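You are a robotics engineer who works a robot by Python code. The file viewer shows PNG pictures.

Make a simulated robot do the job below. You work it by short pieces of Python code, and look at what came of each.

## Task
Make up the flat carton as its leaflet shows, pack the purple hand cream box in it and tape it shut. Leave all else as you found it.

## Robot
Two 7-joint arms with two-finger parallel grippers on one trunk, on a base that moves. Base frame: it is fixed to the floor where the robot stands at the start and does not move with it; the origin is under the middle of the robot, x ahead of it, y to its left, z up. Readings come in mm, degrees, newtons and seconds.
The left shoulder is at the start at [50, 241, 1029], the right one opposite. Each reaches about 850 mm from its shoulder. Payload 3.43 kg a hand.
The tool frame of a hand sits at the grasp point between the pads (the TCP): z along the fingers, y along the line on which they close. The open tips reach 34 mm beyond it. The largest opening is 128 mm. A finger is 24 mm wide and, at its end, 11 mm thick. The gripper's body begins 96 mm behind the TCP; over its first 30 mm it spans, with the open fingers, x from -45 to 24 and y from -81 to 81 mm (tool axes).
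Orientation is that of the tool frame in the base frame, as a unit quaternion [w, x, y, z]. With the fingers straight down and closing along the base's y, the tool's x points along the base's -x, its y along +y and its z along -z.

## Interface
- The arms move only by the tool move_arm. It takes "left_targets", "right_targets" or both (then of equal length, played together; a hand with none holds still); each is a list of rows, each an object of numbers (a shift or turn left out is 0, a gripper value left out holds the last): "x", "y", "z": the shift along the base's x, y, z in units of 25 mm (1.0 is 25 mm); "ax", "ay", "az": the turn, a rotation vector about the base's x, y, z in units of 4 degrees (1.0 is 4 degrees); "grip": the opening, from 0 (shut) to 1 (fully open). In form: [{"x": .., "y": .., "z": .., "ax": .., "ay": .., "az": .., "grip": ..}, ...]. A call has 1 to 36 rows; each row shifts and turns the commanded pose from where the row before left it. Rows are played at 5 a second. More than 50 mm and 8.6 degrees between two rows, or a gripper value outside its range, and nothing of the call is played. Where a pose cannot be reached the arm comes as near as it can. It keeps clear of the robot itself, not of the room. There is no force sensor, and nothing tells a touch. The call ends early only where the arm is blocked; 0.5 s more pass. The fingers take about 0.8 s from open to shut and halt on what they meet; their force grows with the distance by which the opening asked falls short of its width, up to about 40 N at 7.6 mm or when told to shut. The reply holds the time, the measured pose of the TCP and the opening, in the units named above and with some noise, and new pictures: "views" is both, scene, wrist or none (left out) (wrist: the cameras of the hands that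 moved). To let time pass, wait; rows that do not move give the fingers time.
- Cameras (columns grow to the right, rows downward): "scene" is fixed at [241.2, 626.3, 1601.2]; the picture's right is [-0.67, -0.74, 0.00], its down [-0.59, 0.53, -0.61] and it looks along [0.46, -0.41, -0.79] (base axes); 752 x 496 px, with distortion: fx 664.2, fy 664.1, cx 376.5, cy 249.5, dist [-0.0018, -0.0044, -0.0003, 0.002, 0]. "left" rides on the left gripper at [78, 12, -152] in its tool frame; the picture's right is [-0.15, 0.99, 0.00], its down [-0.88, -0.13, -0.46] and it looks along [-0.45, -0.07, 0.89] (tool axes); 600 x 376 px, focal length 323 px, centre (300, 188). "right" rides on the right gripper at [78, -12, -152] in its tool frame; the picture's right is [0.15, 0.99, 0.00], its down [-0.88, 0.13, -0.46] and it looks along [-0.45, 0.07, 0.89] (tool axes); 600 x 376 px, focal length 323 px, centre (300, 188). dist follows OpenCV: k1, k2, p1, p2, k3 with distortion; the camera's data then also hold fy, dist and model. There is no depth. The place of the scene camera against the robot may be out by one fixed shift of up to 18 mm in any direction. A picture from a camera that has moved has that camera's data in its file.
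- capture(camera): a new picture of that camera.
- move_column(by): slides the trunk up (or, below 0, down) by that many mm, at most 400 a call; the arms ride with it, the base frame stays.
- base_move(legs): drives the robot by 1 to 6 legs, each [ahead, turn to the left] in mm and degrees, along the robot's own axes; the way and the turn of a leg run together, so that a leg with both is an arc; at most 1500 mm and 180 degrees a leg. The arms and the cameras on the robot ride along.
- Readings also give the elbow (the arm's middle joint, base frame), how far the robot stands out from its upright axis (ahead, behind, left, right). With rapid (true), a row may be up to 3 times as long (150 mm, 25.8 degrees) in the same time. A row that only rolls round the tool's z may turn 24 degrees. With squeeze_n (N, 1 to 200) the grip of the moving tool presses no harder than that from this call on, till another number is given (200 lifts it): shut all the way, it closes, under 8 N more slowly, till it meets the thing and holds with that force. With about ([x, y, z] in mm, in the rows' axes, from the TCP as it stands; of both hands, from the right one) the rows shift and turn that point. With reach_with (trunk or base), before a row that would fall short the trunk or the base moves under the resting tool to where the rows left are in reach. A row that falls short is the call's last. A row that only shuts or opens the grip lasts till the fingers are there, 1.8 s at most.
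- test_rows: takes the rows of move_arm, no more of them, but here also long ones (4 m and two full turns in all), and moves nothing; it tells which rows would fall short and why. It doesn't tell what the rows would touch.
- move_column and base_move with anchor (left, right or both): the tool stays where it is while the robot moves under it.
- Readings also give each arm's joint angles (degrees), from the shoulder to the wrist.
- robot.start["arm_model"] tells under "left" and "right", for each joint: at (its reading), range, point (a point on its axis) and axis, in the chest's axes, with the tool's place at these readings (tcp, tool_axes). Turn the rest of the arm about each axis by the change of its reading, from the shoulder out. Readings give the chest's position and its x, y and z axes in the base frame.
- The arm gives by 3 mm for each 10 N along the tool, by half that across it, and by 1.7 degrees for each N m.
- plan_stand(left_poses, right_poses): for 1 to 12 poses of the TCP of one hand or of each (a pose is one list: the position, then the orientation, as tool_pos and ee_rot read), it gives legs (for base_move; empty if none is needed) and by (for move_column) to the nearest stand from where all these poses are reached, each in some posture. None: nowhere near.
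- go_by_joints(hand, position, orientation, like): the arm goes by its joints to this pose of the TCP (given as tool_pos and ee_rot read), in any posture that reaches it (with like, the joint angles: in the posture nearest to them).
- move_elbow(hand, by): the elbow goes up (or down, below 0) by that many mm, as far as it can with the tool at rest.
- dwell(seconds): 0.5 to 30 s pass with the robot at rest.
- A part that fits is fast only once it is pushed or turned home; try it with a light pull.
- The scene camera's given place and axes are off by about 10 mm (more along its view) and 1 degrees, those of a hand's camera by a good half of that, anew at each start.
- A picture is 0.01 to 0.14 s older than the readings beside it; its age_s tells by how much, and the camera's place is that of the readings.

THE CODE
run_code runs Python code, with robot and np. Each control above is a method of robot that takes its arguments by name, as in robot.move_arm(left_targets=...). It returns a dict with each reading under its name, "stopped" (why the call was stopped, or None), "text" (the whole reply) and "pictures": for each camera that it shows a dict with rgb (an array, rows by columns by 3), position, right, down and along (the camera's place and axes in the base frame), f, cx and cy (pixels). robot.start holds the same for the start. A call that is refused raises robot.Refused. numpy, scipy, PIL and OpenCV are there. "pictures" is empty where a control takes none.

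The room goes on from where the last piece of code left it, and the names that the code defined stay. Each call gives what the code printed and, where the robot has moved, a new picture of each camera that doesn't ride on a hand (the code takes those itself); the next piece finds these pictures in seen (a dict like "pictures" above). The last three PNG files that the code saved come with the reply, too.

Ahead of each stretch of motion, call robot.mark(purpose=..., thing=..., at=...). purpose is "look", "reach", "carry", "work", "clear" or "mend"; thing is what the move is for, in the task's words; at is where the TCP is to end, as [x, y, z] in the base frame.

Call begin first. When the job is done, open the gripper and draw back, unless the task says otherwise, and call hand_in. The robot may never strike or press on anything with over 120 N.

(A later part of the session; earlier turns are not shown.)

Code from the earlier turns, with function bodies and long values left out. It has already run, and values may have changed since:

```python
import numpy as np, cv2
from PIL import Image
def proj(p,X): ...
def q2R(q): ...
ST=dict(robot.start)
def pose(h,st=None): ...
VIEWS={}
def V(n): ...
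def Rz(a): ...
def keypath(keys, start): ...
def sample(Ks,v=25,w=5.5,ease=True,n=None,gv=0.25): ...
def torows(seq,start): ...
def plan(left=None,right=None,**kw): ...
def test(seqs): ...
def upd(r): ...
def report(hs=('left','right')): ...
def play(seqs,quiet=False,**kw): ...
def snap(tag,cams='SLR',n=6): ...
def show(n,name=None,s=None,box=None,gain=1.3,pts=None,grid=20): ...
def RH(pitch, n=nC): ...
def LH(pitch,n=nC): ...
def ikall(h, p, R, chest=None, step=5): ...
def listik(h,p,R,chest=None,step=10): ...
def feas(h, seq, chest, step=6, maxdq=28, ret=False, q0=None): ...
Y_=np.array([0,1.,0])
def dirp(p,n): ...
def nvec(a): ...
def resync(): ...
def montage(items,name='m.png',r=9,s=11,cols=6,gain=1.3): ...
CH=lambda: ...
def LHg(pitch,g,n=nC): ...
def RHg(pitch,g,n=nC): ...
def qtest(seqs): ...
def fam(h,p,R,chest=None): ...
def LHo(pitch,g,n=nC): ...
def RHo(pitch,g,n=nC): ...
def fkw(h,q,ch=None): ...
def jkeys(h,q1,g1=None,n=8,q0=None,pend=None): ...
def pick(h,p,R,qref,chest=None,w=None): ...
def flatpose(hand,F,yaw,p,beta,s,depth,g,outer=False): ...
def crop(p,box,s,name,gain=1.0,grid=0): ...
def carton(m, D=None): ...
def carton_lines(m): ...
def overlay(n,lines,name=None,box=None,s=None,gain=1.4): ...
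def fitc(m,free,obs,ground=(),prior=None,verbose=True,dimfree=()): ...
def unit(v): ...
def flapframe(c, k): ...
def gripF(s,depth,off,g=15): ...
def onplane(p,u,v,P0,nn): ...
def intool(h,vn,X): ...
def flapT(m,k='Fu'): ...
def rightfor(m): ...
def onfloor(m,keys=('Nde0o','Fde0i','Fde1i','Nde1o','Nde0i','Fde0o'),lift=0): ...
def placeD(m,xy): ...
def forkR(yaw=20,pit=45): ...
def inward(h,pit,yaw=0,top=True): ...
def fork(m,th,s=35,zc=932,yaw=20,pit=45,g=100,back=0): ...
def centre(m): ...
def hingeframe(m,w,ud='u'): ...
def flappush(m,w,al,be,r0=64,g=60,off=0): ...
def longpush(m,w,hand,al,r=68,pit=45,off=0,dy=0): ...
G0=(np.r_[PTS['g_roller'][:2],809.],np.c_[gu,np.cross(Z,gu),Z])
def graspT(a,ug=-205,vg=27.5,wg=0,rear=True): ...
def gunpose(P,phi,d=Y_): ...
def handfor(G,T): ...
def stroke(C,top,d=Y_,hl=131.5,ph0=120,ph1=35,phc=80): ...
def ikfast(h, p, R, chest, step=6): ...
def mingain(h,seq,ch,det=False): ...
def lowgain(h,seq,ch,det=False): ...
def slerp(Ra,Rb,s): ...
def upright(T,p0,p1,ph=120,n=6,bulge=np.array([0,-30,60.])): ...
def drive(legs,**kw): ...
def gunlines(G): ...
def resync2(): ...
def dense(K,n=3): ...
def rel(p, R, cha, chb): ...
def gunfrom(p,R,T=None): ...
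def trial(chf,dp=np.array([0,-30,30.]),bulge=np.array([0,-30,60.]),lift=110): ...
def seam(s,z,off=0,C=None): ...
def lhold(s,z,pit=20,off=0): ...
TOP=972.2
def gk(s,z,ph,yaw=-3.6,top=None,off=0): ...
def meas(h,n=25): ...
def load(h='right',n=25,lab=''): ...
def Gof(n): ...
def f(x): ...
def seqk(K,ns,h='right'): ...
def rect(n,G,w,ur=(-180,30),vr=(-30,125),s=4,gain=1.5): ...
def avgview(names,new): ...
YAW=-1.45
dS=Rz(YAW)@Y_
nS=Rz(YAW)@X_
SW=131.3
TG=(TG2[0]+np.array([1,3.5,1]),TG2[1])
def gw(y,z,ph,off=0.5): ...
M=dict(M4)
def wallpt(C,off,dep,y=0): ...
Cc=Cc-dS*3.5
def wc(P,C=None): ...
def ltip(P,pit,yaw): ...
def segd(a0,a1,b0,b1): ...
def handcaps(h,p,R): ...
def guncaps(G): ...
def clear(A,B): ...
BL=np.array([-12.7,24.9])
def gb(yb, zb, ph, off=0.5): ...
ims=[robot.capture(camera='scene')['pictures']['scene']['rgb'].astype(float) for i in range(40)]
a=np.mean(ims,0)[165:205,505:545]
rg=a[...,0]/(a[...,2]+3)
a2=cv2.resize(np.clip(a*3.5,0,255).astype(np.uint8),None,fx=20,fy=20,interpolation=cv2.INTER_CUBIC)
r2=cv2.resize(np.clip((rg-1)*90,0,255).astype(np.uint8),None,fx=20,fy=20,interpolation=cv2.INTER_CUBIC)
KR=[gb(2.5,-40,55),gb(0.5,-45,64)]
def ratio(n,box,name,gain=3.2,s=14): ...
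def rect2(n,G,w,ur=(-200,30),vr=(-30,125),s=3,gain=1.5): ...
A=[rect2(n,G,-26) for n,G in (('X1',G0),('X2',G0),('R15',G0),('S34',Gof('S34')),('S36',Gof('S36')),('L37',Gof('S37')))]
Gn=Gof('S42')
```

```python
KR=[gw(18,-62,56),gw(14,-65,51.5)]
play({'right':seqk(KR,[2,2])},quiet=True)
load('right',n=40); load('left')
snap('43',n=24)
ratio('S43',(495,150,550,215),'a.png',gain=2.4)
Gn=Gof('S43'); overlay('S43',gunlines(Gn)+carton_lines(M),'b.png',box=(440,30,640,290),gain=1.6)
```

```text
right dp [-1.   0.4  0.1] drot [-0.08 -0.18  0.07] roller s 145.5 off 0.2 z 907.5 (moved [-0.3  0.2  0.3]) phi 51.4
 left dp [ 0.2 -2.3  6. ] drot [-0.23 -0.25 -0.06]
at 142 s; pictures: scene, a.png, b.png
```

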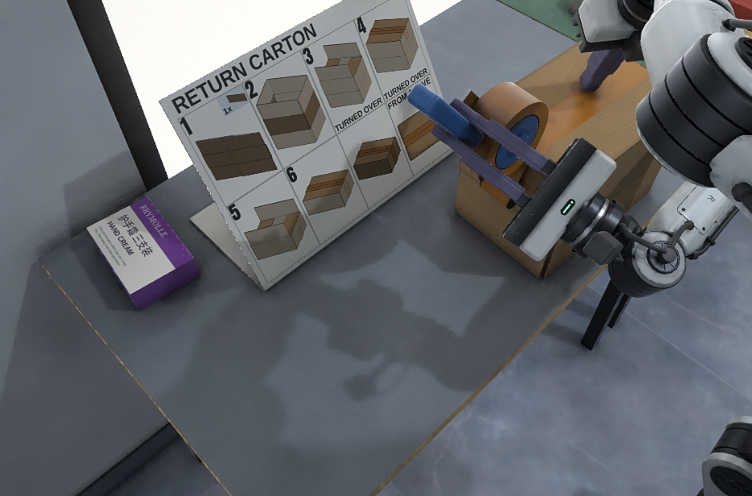

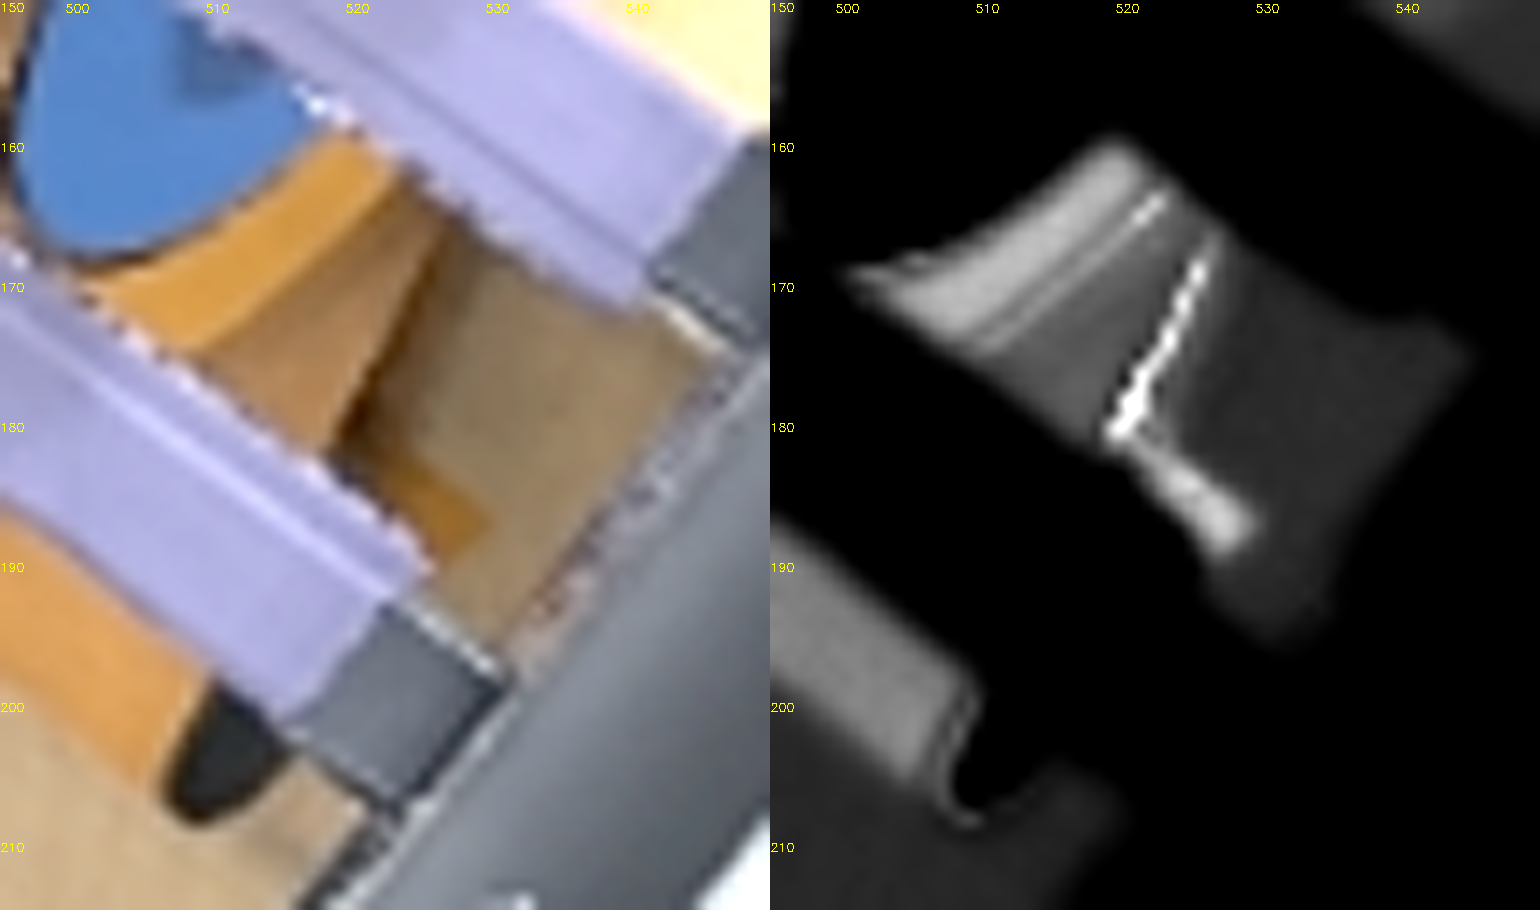

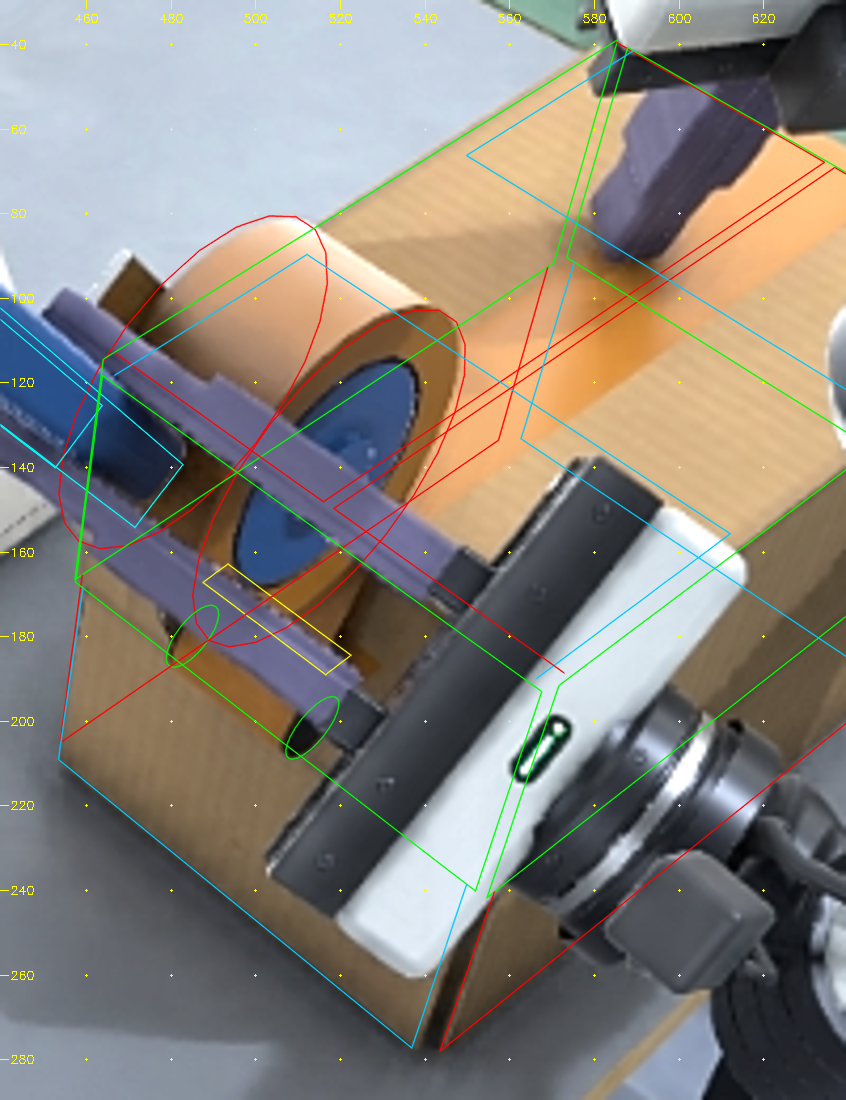

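```python
def gt(yb,zb,ob,ph,yw,wb=26):
    # blade point (w=wb) at wall coords (yb, off ob, zb); gun twisted by yw about the vertical
    G=gunpose(np.zeros(3),ph,Rz(YAW+yw)@Y_); P=seam(SW+yb,TOP+zb,ob)-G[1]@[BL[0],BL[1],wb]; p,R=handfor((P,G[1]),TG); return (p,R,None)
tt=np.linspace(0,2*np.pi,73)
PARTS={'roller':np.array([[12*np.cos(a),12*np.sin(a),w] for a in tt for w in(-26,26)]),
 'blade':np.array([[BL[0],BL[1],w] for w in(-26,26)]),
 'roll':np.array([[-105.2+54*np.cos(a),58+54*np.sin(a),w] for a in np.linspace(0,2*np.pi,181) for w in(-24,24)]),
 'plate':np.array([[*(np.array(a)+(np.array(b)-np.array(a))*t),w] for a,b in(((-2,6),(-20,27)),((-20,27),(-41,47.5)),((-41,47.5),(-56,68))) for t in np.linspace(0,1,20) for w in(-27,-31)])}
def cdist(P,bot=-191):
    r=P-Cc; y=r@dS-SW; x=np.abs(r@nS)-92.5; z=P[:,2]-TOP
    d=lambda a,b,c:np.linalg.norm(np.maximum(np.c_[a,b,c],0),axis=1)+np.minimum(np.maximum(np.maximum(a,b),c),0)
    return np.minimum(d(y,x,z+3),d(y+6.5,x,z)).min()
def info(k,A=None,lab=''):
    G=gunfrom(k[0],k[1]); A=seam(SW,TOP-41,-11) if A is None else A; a=G[1].T@(A-G[0]); D=np.hypot(a[0],a[1])
    ang=np.degrees(np.arctan2(a[1],a[0])%(2*np.pi)+np.arcsin(min(1,12/D)))
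    print(lab,{n:round(cdist(G[0]+v@G[1].T),1) for n,v in PARTS.items()},'anchor',a.round(1),'angle',round(ang,1))
info((*meas('right'),),lab='now')
st=VIEWS['S42']['st']; info((np.array(st['right_tool_pos']),q2R(st['right_ee_rot'])),lab='42')
for a in ((0,-44,-22,58,7),(0,-45,-14,62,11),(0,-46,-5,66,18),(0,-46,10,70,25),(0,-44,25,75,32)):
    info(gt(*a),lab=str(a))
```

```text
now {'roller': np.float64(2.1), 'blade': np.float64(2.6), 'roll': np.float64(12.2), 'plate': np.float64(2.6)} anchor [-9.8 25.9 11.2] angle 136.4
42 {'roller': np.float64(13.0), 'blade': np.float64(7.8), 'roll': np.float64(10.1), 'plate': np.float64(0.4)} anchor [-6.7 30.9 10.3] angle 124.6
(0, -44, -22, 58, 7) {'roller': np.float64(2.4), 'blade': np.float64(0.0), 'roll': np.float64(4.9), 'plate': np.float64(0.3)} anchor [-14.5  27.6  15.1] angle 140.4
(0, -45, -14, 62, 11) {'roller': np.float64(4.0), 'blade': np.float64(0.0), 'roll': np.float64(2.4), 'plate': np.float64(0.7)} anchor [-16.   27.3  23.1] angle 142.6
(0, -46, -5, 66, 18) {'roller': np.float64(5.3), 'blade': np.float64(-0.0), 'roll': np.float64(0.1), 'plate': np.float64(2.9)} anchor [-18.   25.2  31.7] angle 148.3
(0, -46, 10, 70, 25) {'roller': np.float64(6.4), 'blade': np.float64(-0.0), 'roll': np.float64(-0.7), 'plate': np.float64(5.7)} anchor [-20.4  18.3  45. ] angle 164.2
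(0, -44, 25, 75, 32) {'roller': np.float64(7.4), 'blade': np.float64(0.0), 'roll': np.float64(-0.1), 'plate': np.float64(8.6)} anchor [-20.5   7.2  56.5] angle 194.0
at 142 s; pictures: none, as the robot has not moved
```

```python
KR=[gt(3,-41,-15,58,10),gt(1,-42,-8,63,16),gt(-4,-43,-8,63,16),gt(-4,-46,-8,63,16)]
sq={'right':seqk(KR,[2,2,1,1])}
for k in sq['right']: info(k)
pL,RL=pose('left'); LC={**handcaps('left',pL,RL),'fa':(np.array(ST['left_elbow']),pL-236*RL[:,2],55),'ua':(np.array(ST['left_elbow']),np.array([61,235,1200.]),60)}
p,R,_=KR[-1]; print(clear(LC,{**handcaps('right',p,R),**guncaps(gunfrom(p,R))}), [wc(p+R@[-45,s*81,-96]) for s in(1,-1)],[wc(p+R@[-45,s*81,-160]) for s in(1,-1)])
test(sq)
```

```text
{'roller': np.float64(3.6), 'blade': np.float64(2.6), 'roll': np.float64(10.4), 'plate': np.float64(4.5)} anchor [-10.1  27.2  16.9] angle 134.7
 {'roller': np.float64(5.4), 'blade': np.float64(3.0), 'roll': np.float64(8.9), 'plate': np.float64(6.8)} anchor [-10.8  28.   22.6] angle 134.6
 {'roller': np.float64(5.3), 'blade': np.float64(2.0), 'roll': np.float64(7.1), 'plate': np.float64(6.5)} anchor [-12.1  26.9  25.9] angle 138.2
 {'roller': np.float64(5.3), 'blade': np.float64(1.0), 'roll': np.float64(5.2), 'plate': np.float64(6.2)} anchor [-13.5  25.5  29.2] angle 142.6
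 {'roller': np.float64(0.3), 'blade': np.float64(-4.0), 'roll': np.float64(2.8), 'plate': np.float64(1.3)} anchor [-16.6  21.6  27.8] angle 153.6
 {'roller': np.float64(0.3), 'blade': np.float64(-4.0), 'roll': np.float64(-0.1), 'plate': np.float64(0.1)} anchor [-19.3  23.   27.8] angle 153.5
(np.float64(39.792878295852034), 'body', 'body') [array([-51.2, -51.1,  88. ]), array([ 86.7, -91.2,  13. ])] [array([ -79.7, -102.8,   63.3]), array([  58.2, -142.9,  -11.7])]
TEST 6 rows: every row is in reach
at 142 s; pictures: scene
```

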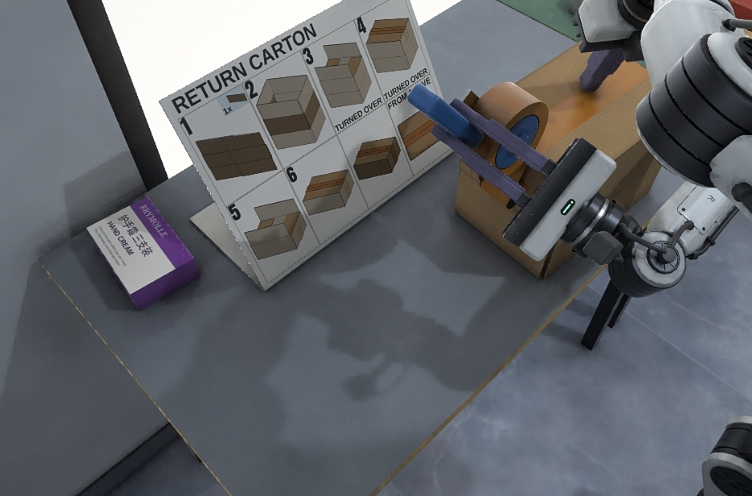

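```python
play(sq,quiet=True)
p,R=load('right',n=40); info((p,R)); load('left')
snap('44',n=24)
ratio('S44',(490,150,550,220),'a.png',gain=2.4,s=12)
Gn=Gof('S44'); overlay('S44',gunlines(Gn),'b.png',box=(440,30,640,290),gain=1.6)
```

```text
right dp [-4.4  6.9  7. ] drot [ 1.14 -0.13  0.71] roller s 161.3 off 8.9 z 909.6 (moved [-3.3 11.1  6. ]) phi 65.1
 {'roller': np.float64(11.0), 'blade': np.float64(6.3), 'roll': np.float64(8.2), 'plate': np.float64(11.6)} anchor [-9.6 30.2 27.5] angle 129.8
 left dp [-0.2 -0.9  5.8] drot [-0.53 -0.51 -0.03]
at 143 s; pictures: scene, a.png, b.png
```

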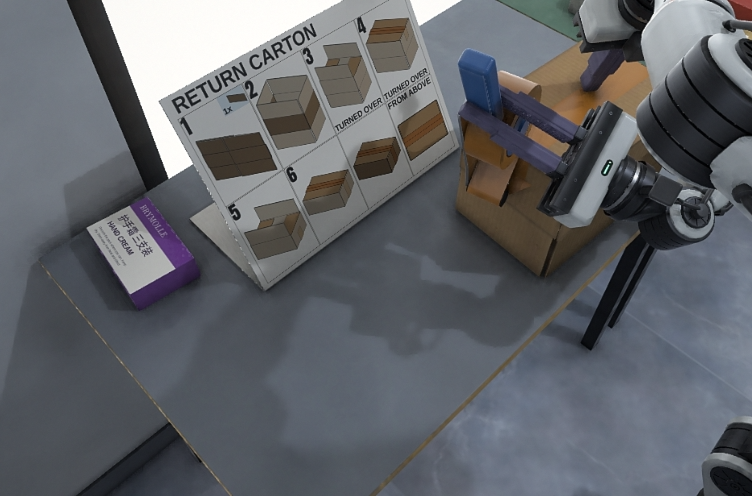

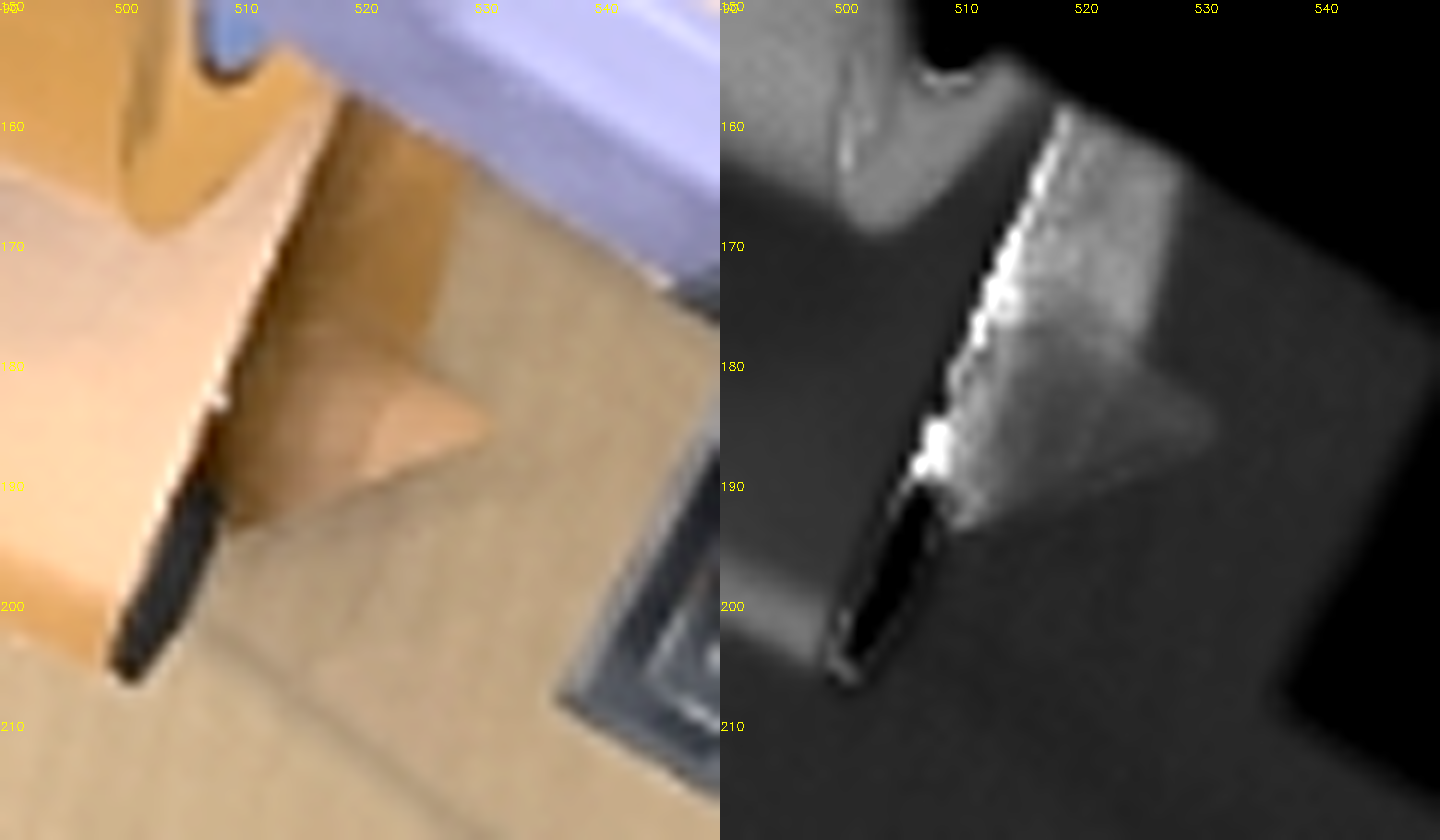

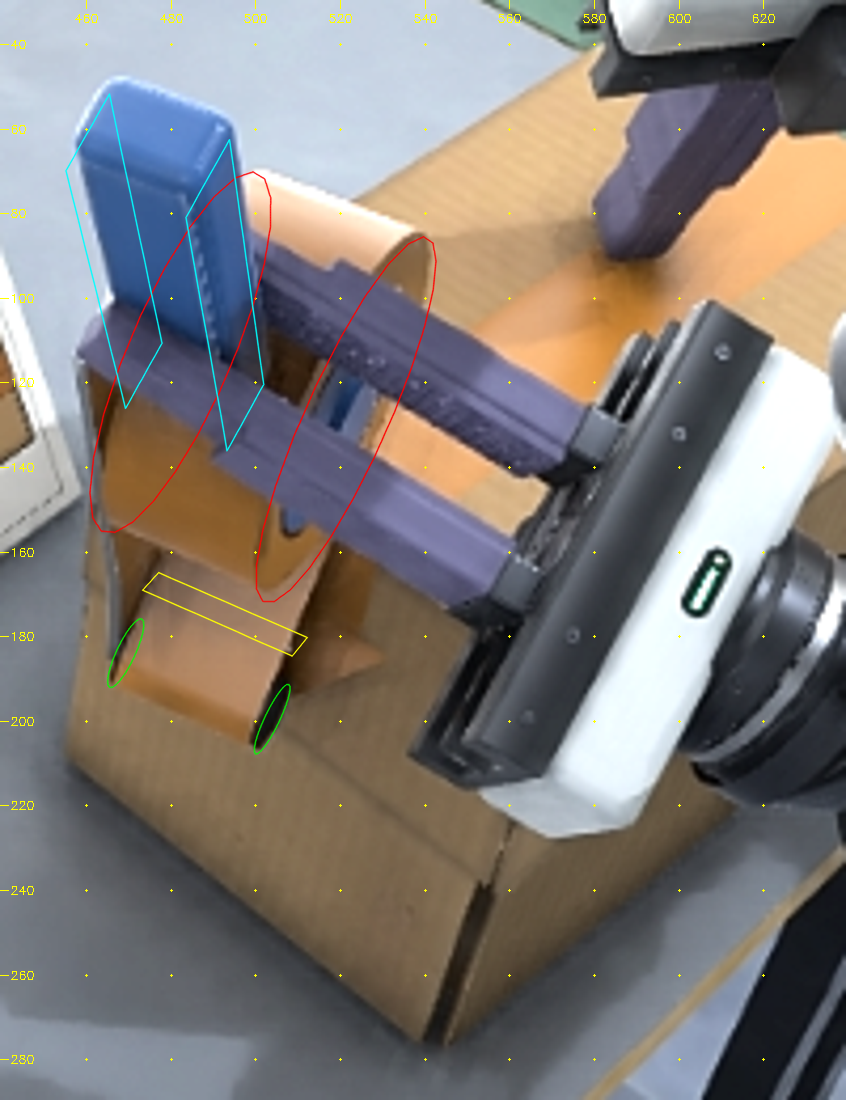

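```python
def edgein(G,y=0,z=-3):
    out=[]
    for w in (-27,0,24):
        P0=seam(SW+y,TOP+z); t=(w-(P0-G[0])@G[1][:,2])/(nS@G[1][:,2]); out.append((G[1].T@(P0+nS*t-G[0])).round(1).tolist())
    return out
for n in ('S41','S42','S43','S44'):
    print(n,edgein(Gof(n)),edgein(Gof(n),-6.5,0)[2],edgein(Gof(n),4,0.5)[2])
A=[rect2('S44',Gof('S44'),25,s=4,gain=1.7),rect2('S42',Gof('S42'),25,s=4,gain=1.7)]
Image.fromarray(np.vstack(A)).save('a.png')
show('L44','b.png',box=(60,220,260,376),gain=1.4)
overlay('S44',carton_lines(M),'c.png',box=(440,120,640,290),gain=1.6)
```

```text
S41 [[-33.5, 51.0, -27.0], [-33.6, 51.0, -0.0], [-33.6, 51.0, 24.0]] [-31.4, 57.8, 24.0] [-38.9, 50.5, 24.0]
S42 [[-40.7, 47.3, -27.0], [-41.0, 47.2, 0.0], [-41.3, 47.0, 24.0]] [-41.2, 54.2, 24.0] [-46.1, 44.9, 24.0]
S43 [[-39.3, 49.5, -27.0], [-39.4, 49.6, -0.0], [-39.5, 49.6, 24.0]] [-37.8, 56.5, 24.0] [-44.7, 48.6, 24.0]
S44 [[-36.3, 61.3, -27.0], [-40.0, 54.1, 0.0], [-43.3, 47.7, 24.0]] [-43.0, 55.1, 24.0] [-48.3, 45.5, 24.0]
at 143 s; pictures: a.png, b.png, c.png
```

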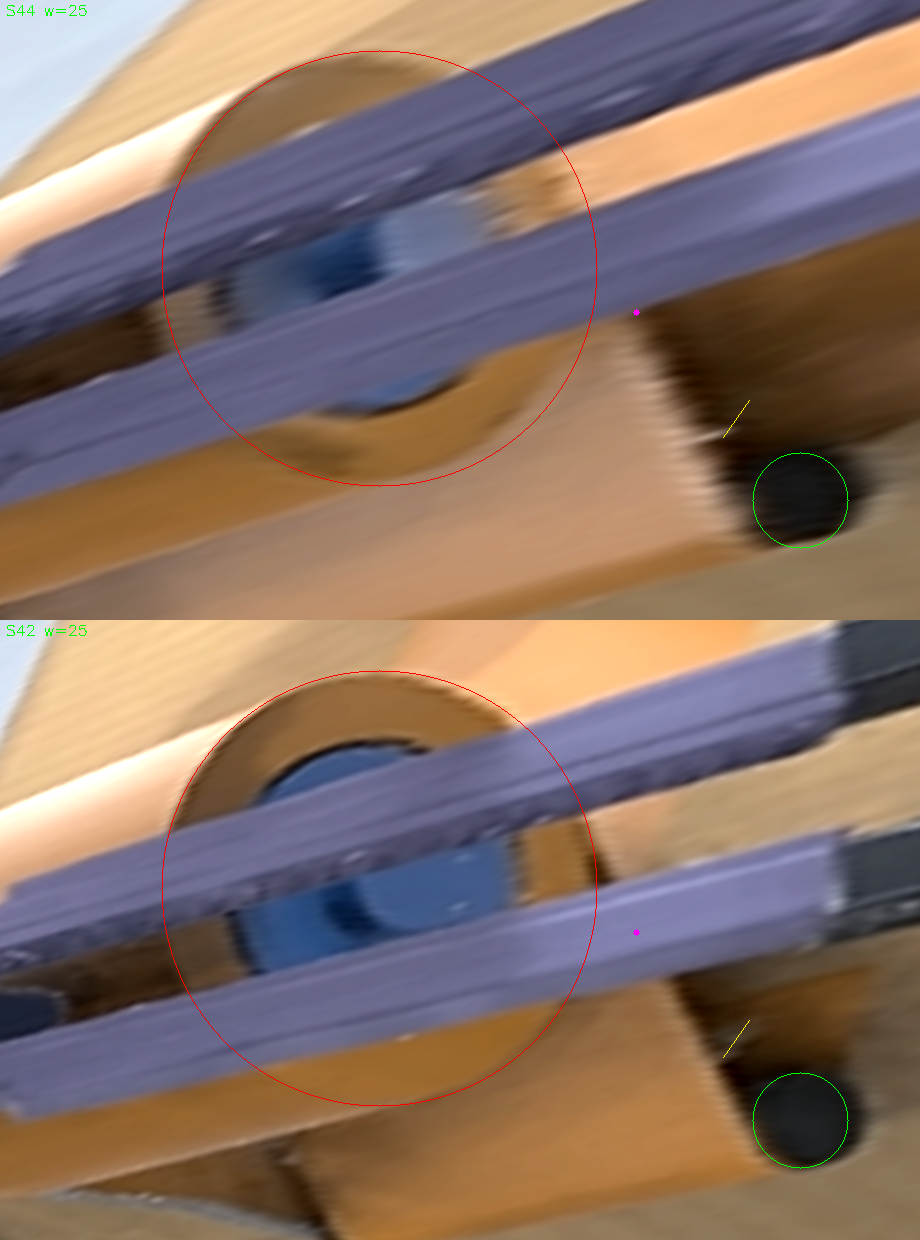

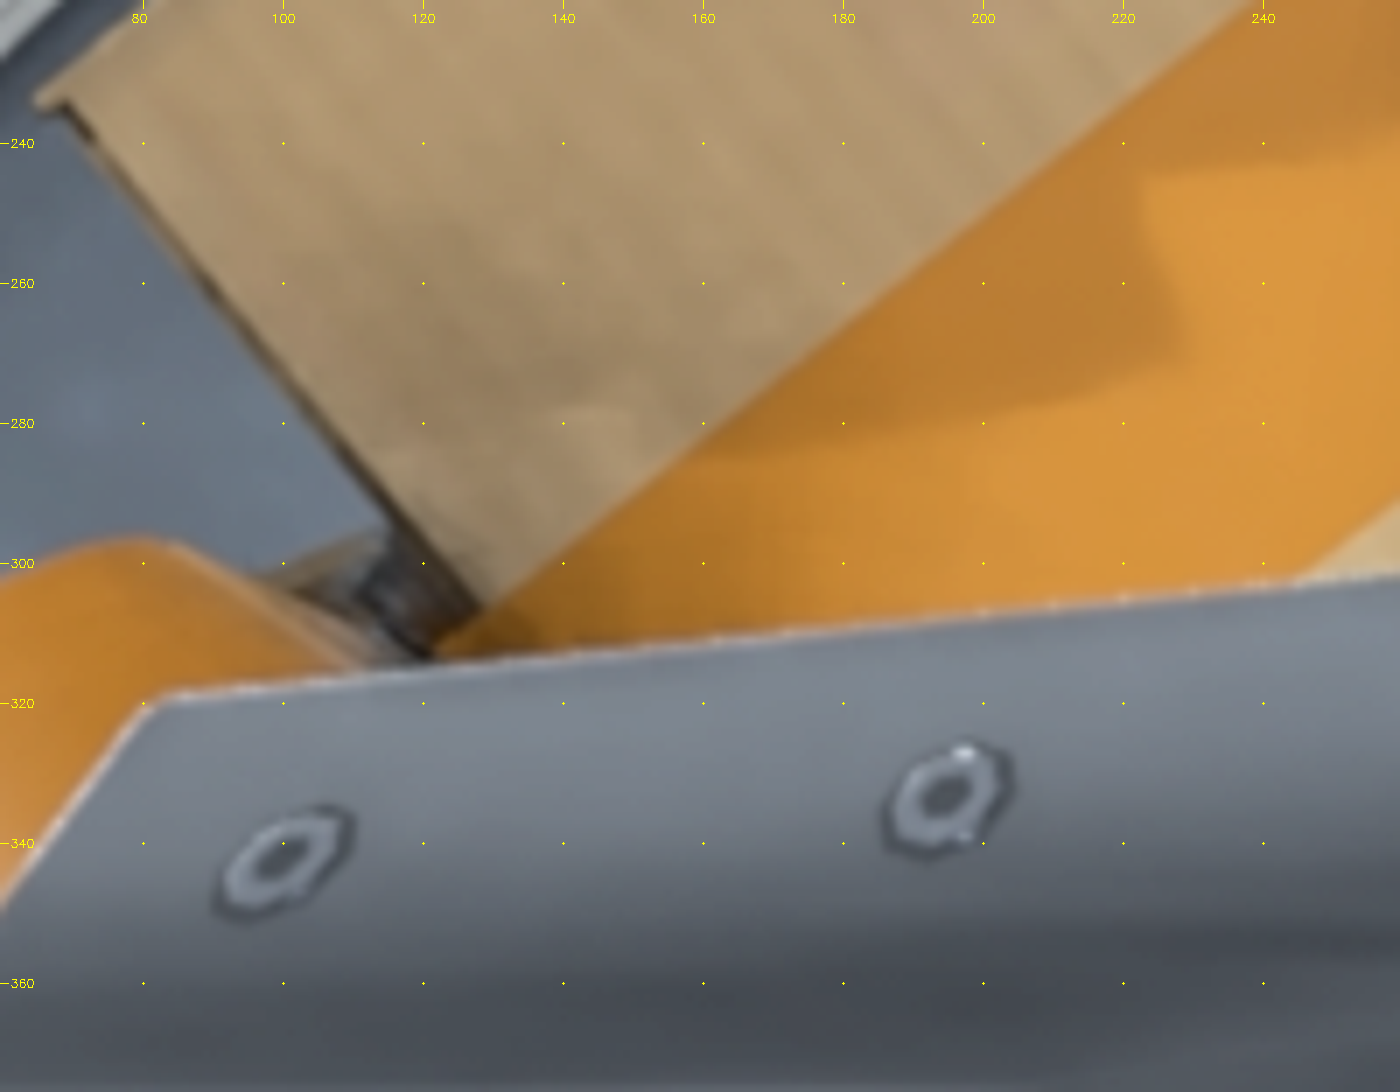

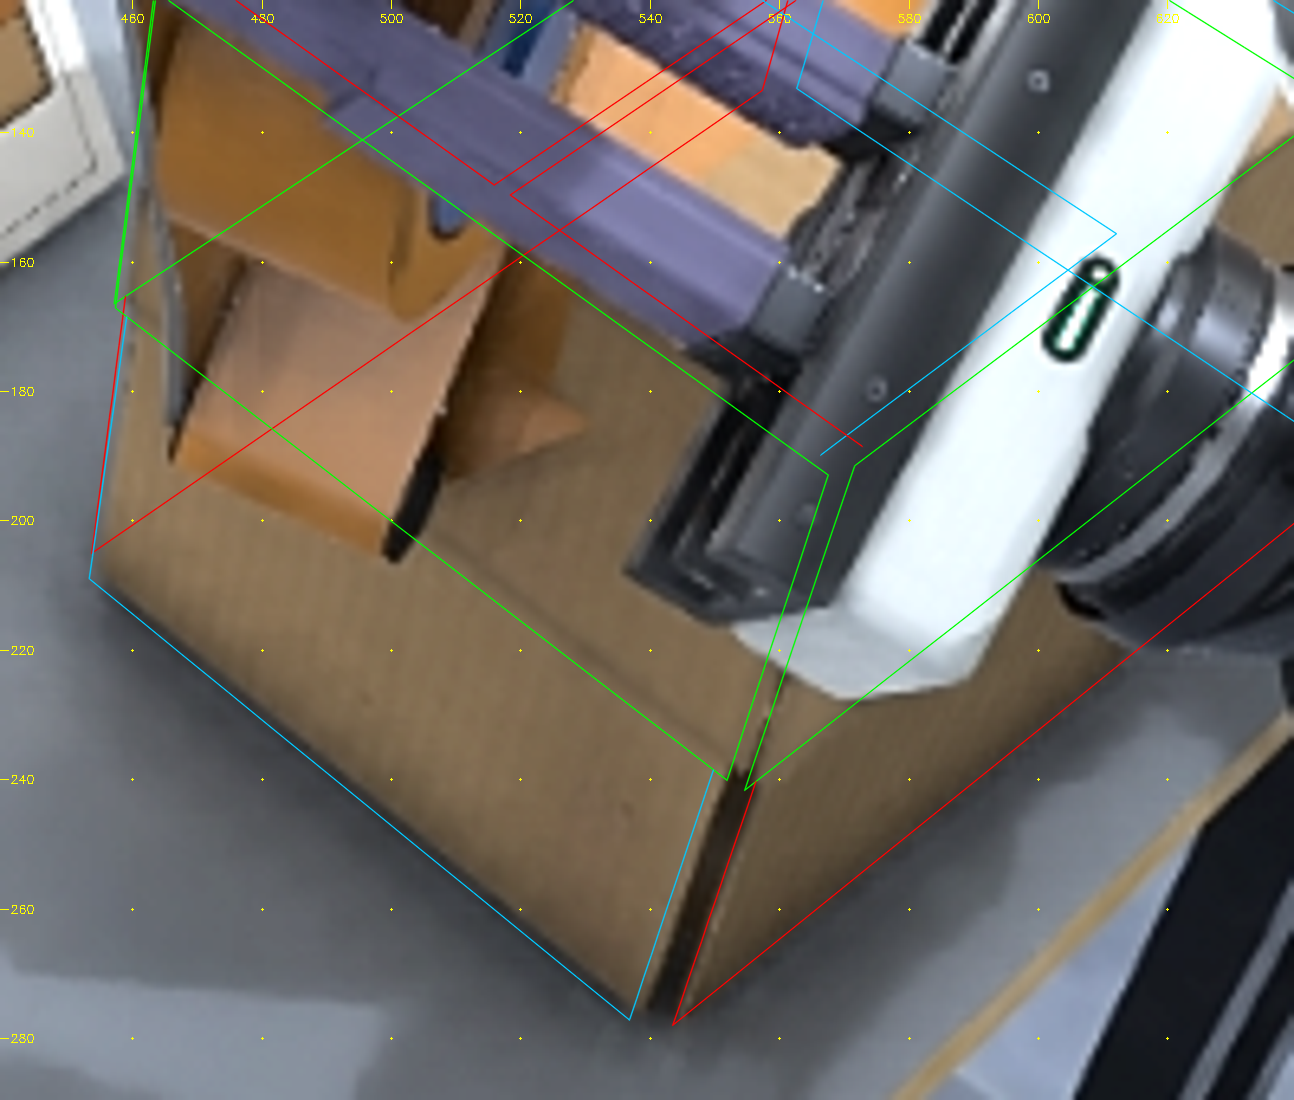

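```python
PARTS['run']=np.array([[*(np.array([-9,-8.])+(np.array([-62.5,83.])-np.array([-9,-8.]))*t),w] for t in np.linspace(0,1,60) for w in(-24,24)])
del PARTS['plate']
for n in ('S42','S43','S44'):
    st=VIEWS[n]['st']; info((np.array(st['right_tool_pos']),q2R(st['right_ee_rot'])),lab=n)
KR=[gt(6,-36,-12,60,11),gb(3,-24,58),gb(-2,-23,58),gb(-5,-23,58)]
sq={'right':seqk(KR,[1,3,1,1])}
for k in sq['right']: info(k)
play(sq,quiet=True)
p,R=load('right',n=40); info((p,R)); load('left')
snap('45',n=24)
ratio('S45',(490,140,550,210),'a.png',gain=2.4,s=12)
```

```text
S42 {'roller': np.float64(13.0), 'blade': np.float64(7.8), 'roll': np.float64(10.1), 'run': np.float64(0.6)} anchor [-6.7 30.9 10.3] angle 124.6
S43 {'roller': np.float64(2.1), 'blade': np.float64(2.6), 'roll': np.float64(12.2), 'run': np.float64(3.0)} anchor [-9.8 25.9 11.2] angle 136.4
S44 {'roller': np.float64(11.0), 'blade': np.float64(6.3), 'roll': np.float64(8.2), 'run': np.float64(-0.5)} anchor [-9.6 30.2 27.5] angle 129.8
 {'roller': np.float64(9.2), 'blade': np.float64(6.0), 'roll': np.float64(14.0), 'run': np.float64(2.9)} anchor [-5.3 27.7 26.2] angle 126.1
 {'roller': np.float64(7.8), 'blade': np.float64(4.9), 'roll': np.float64(17.3), 'run': np.float64(4.1)} anchor [-2.1 25.1 21.1] angle 123.2
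 {'roller': np.float64(6.6), 'blade': np.float64(3.9), 'roll': np.float64(20.7), 'run': np.float64(5.3)} anchor [ 0.8 22.  16.1] angle 120.9
 {'roller': np.float64(5.4), 'blade': np.float64(3.0), 'roll': np.float64(24.2), 'run': np.float64(6.4)} anchor [ 3.3 18.4 11.5] angle 119.7
 {'roller': np.float64(0.4), 'blade': np.float64(-2.0), 'roll': np.float64(23.3), 'run': np.float64(2.5)} anchor [ 1.5 13.7 11.5] angle 144.5
 {'roller': np.float64(-2.6), 'blade': np.float64(-5.0), 'roll': np.float64(22.4), 'run': np.float64(0.3)} anchor [-0.1 11.1 11.5] angle 180.4
 right dp [-2.6 -0.3  2.2] drot [ 0.62 -0.2   0.41] roller s 142.5 off -1.0 z 926.7 (moved [-1.5  1.8  1.5]) phi 58.6
 {'roller': np.float64(-1.0), 'blade': np.float64(-3.7), 'roll': np.float64(23.8), 'run': np.float64(1.4)} anchor [ 1.9 11.8 10.1] angle 170.9
 left dp [-0.2 -1.8  5.4] drot [-0.42 -0.38 -0.1 ]
at 145 s; pictures: scene, a.png
```

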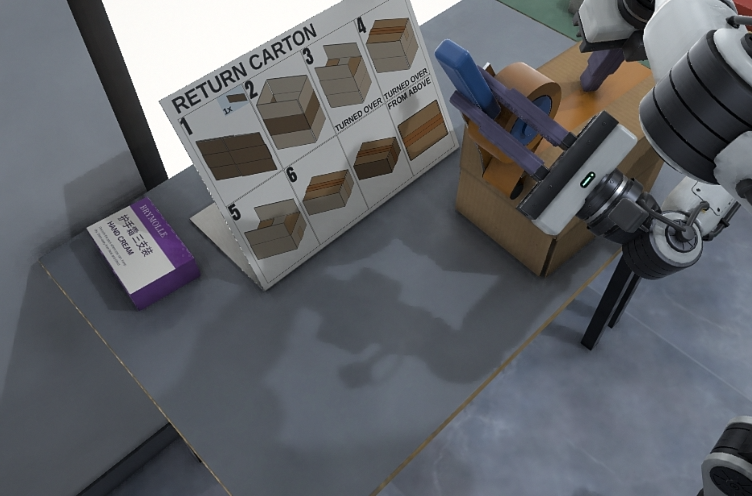

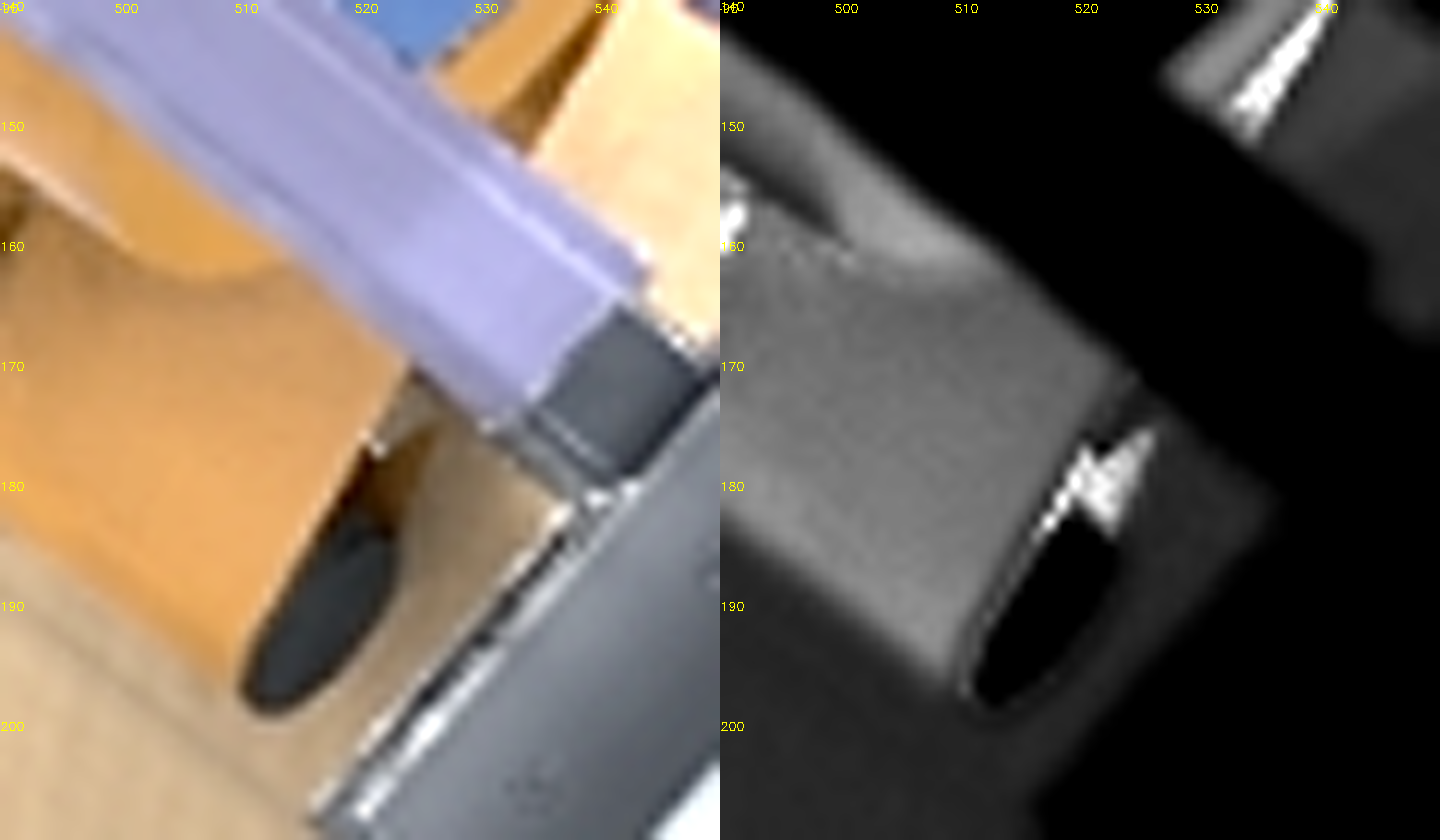

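```python
KR=[gb(6,-22,58),gb(30,-8,62)]
robot.mark(purpose='clear',thing='tape gun',at=[float(v) for v in KR[-1][0]])
play({'right':seqk(KR,[1,2])},quiet=True)
p,R=load('right',n=30)
snap('46',n=24)
ratio('S46',(470,130,550,215),'a.png',gain=2.2,s=9)
show('L46','b.png',box=(20,220,260,376),gain=1.4)
```

```text
right dp [-0.5 -0.8  0.6] drot [-0.21  0.04 -0.04] roller s 175.8 off -0.2 z 942.1 (moved [-0.7 -1.5  0.8]) phi 61.8
at 146 s; pictures: scene, a.png, b.png
```

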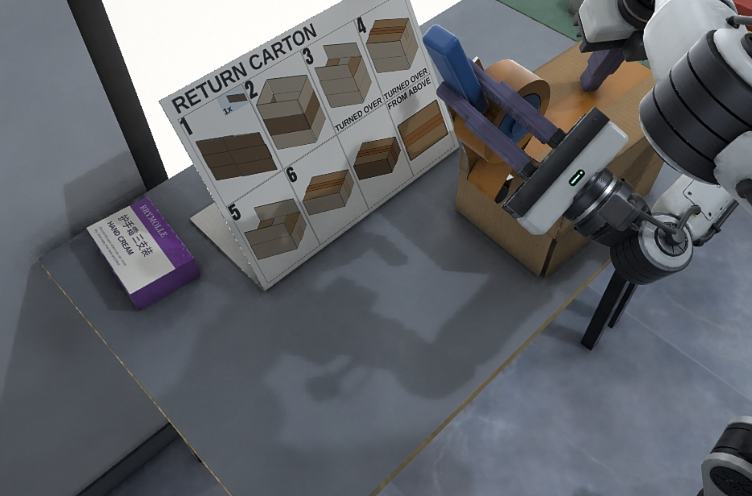

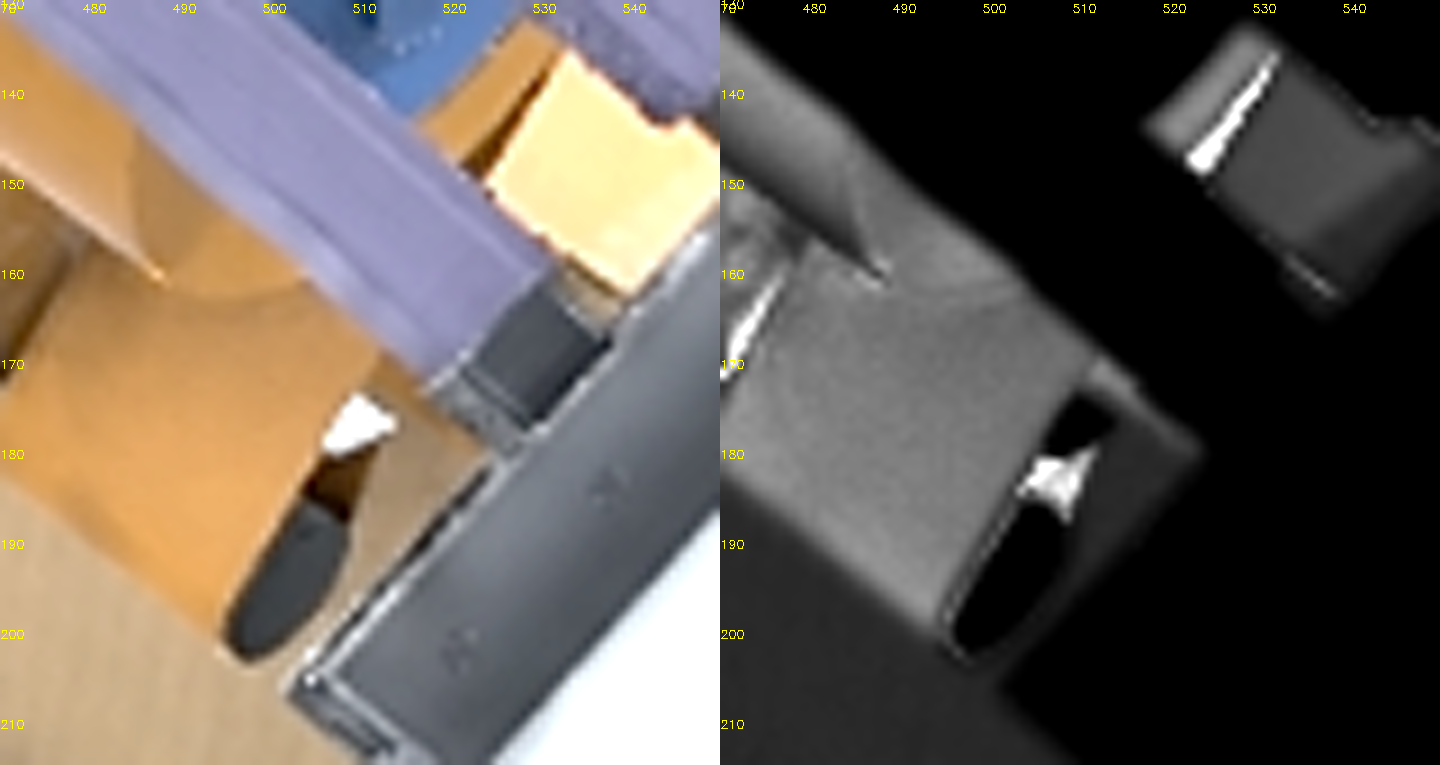

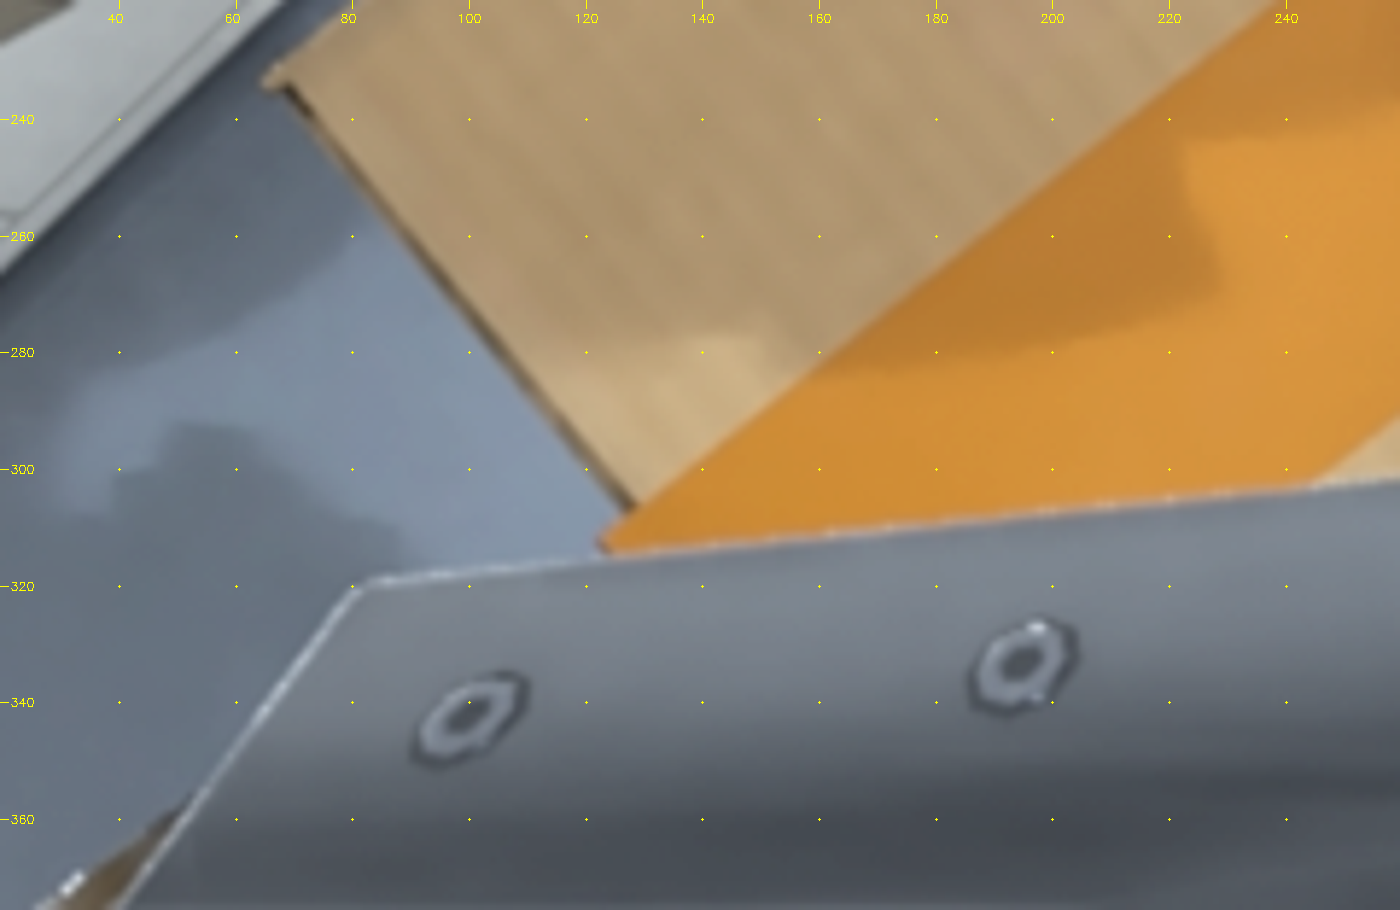

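```python
obs=[('S46','Lde0o',454,211),('S46','Lde1o',538,277),('S46','Nde0o',544,277.5)]
for s_ in ((513,172.5),(517.5,176),(522.5,180)):
    print(s_,wc(onplane(V('S46'),*s_,seam(SW-2,0),dS)))
print('crease',[wc(onplane(V('S44'),*s_,seam(SW-3,0),dS)) for s_ in ((510,205),(530,221),(548,236))])
print('S44 leg', [wc(onplane(V('S44'),*s_,seam(SW-3,0),dS)) for s_ in ((527.5,164),(524.5,179),(529.7,184.5))])
show('S46','a.png',box=(440,130,580,290),gain=1.7)
show('L38','b.png',box=(160,0,260,110),gain=1.1)
```

```text
(513, 172.5) [ -2.   -4.8 -37. ]
(517.5, 176) [ -2.  -12.8 -37.3]
(522.5, 180) [ -2.  -21.7 -37.8]
crease [array([ -3. , -11. , -97.7]), array([ -3. , -48.1, -98.8]), array([  -3. ,  -80.6, -100.8])]
S44 leg [array([ -3. , -22.6,  -8. ]), array([ -3. , -23.6, -35. ]), array([ -3. , -33.2, -37.7])]
at 146 s; pictures: a.png, b.png
```

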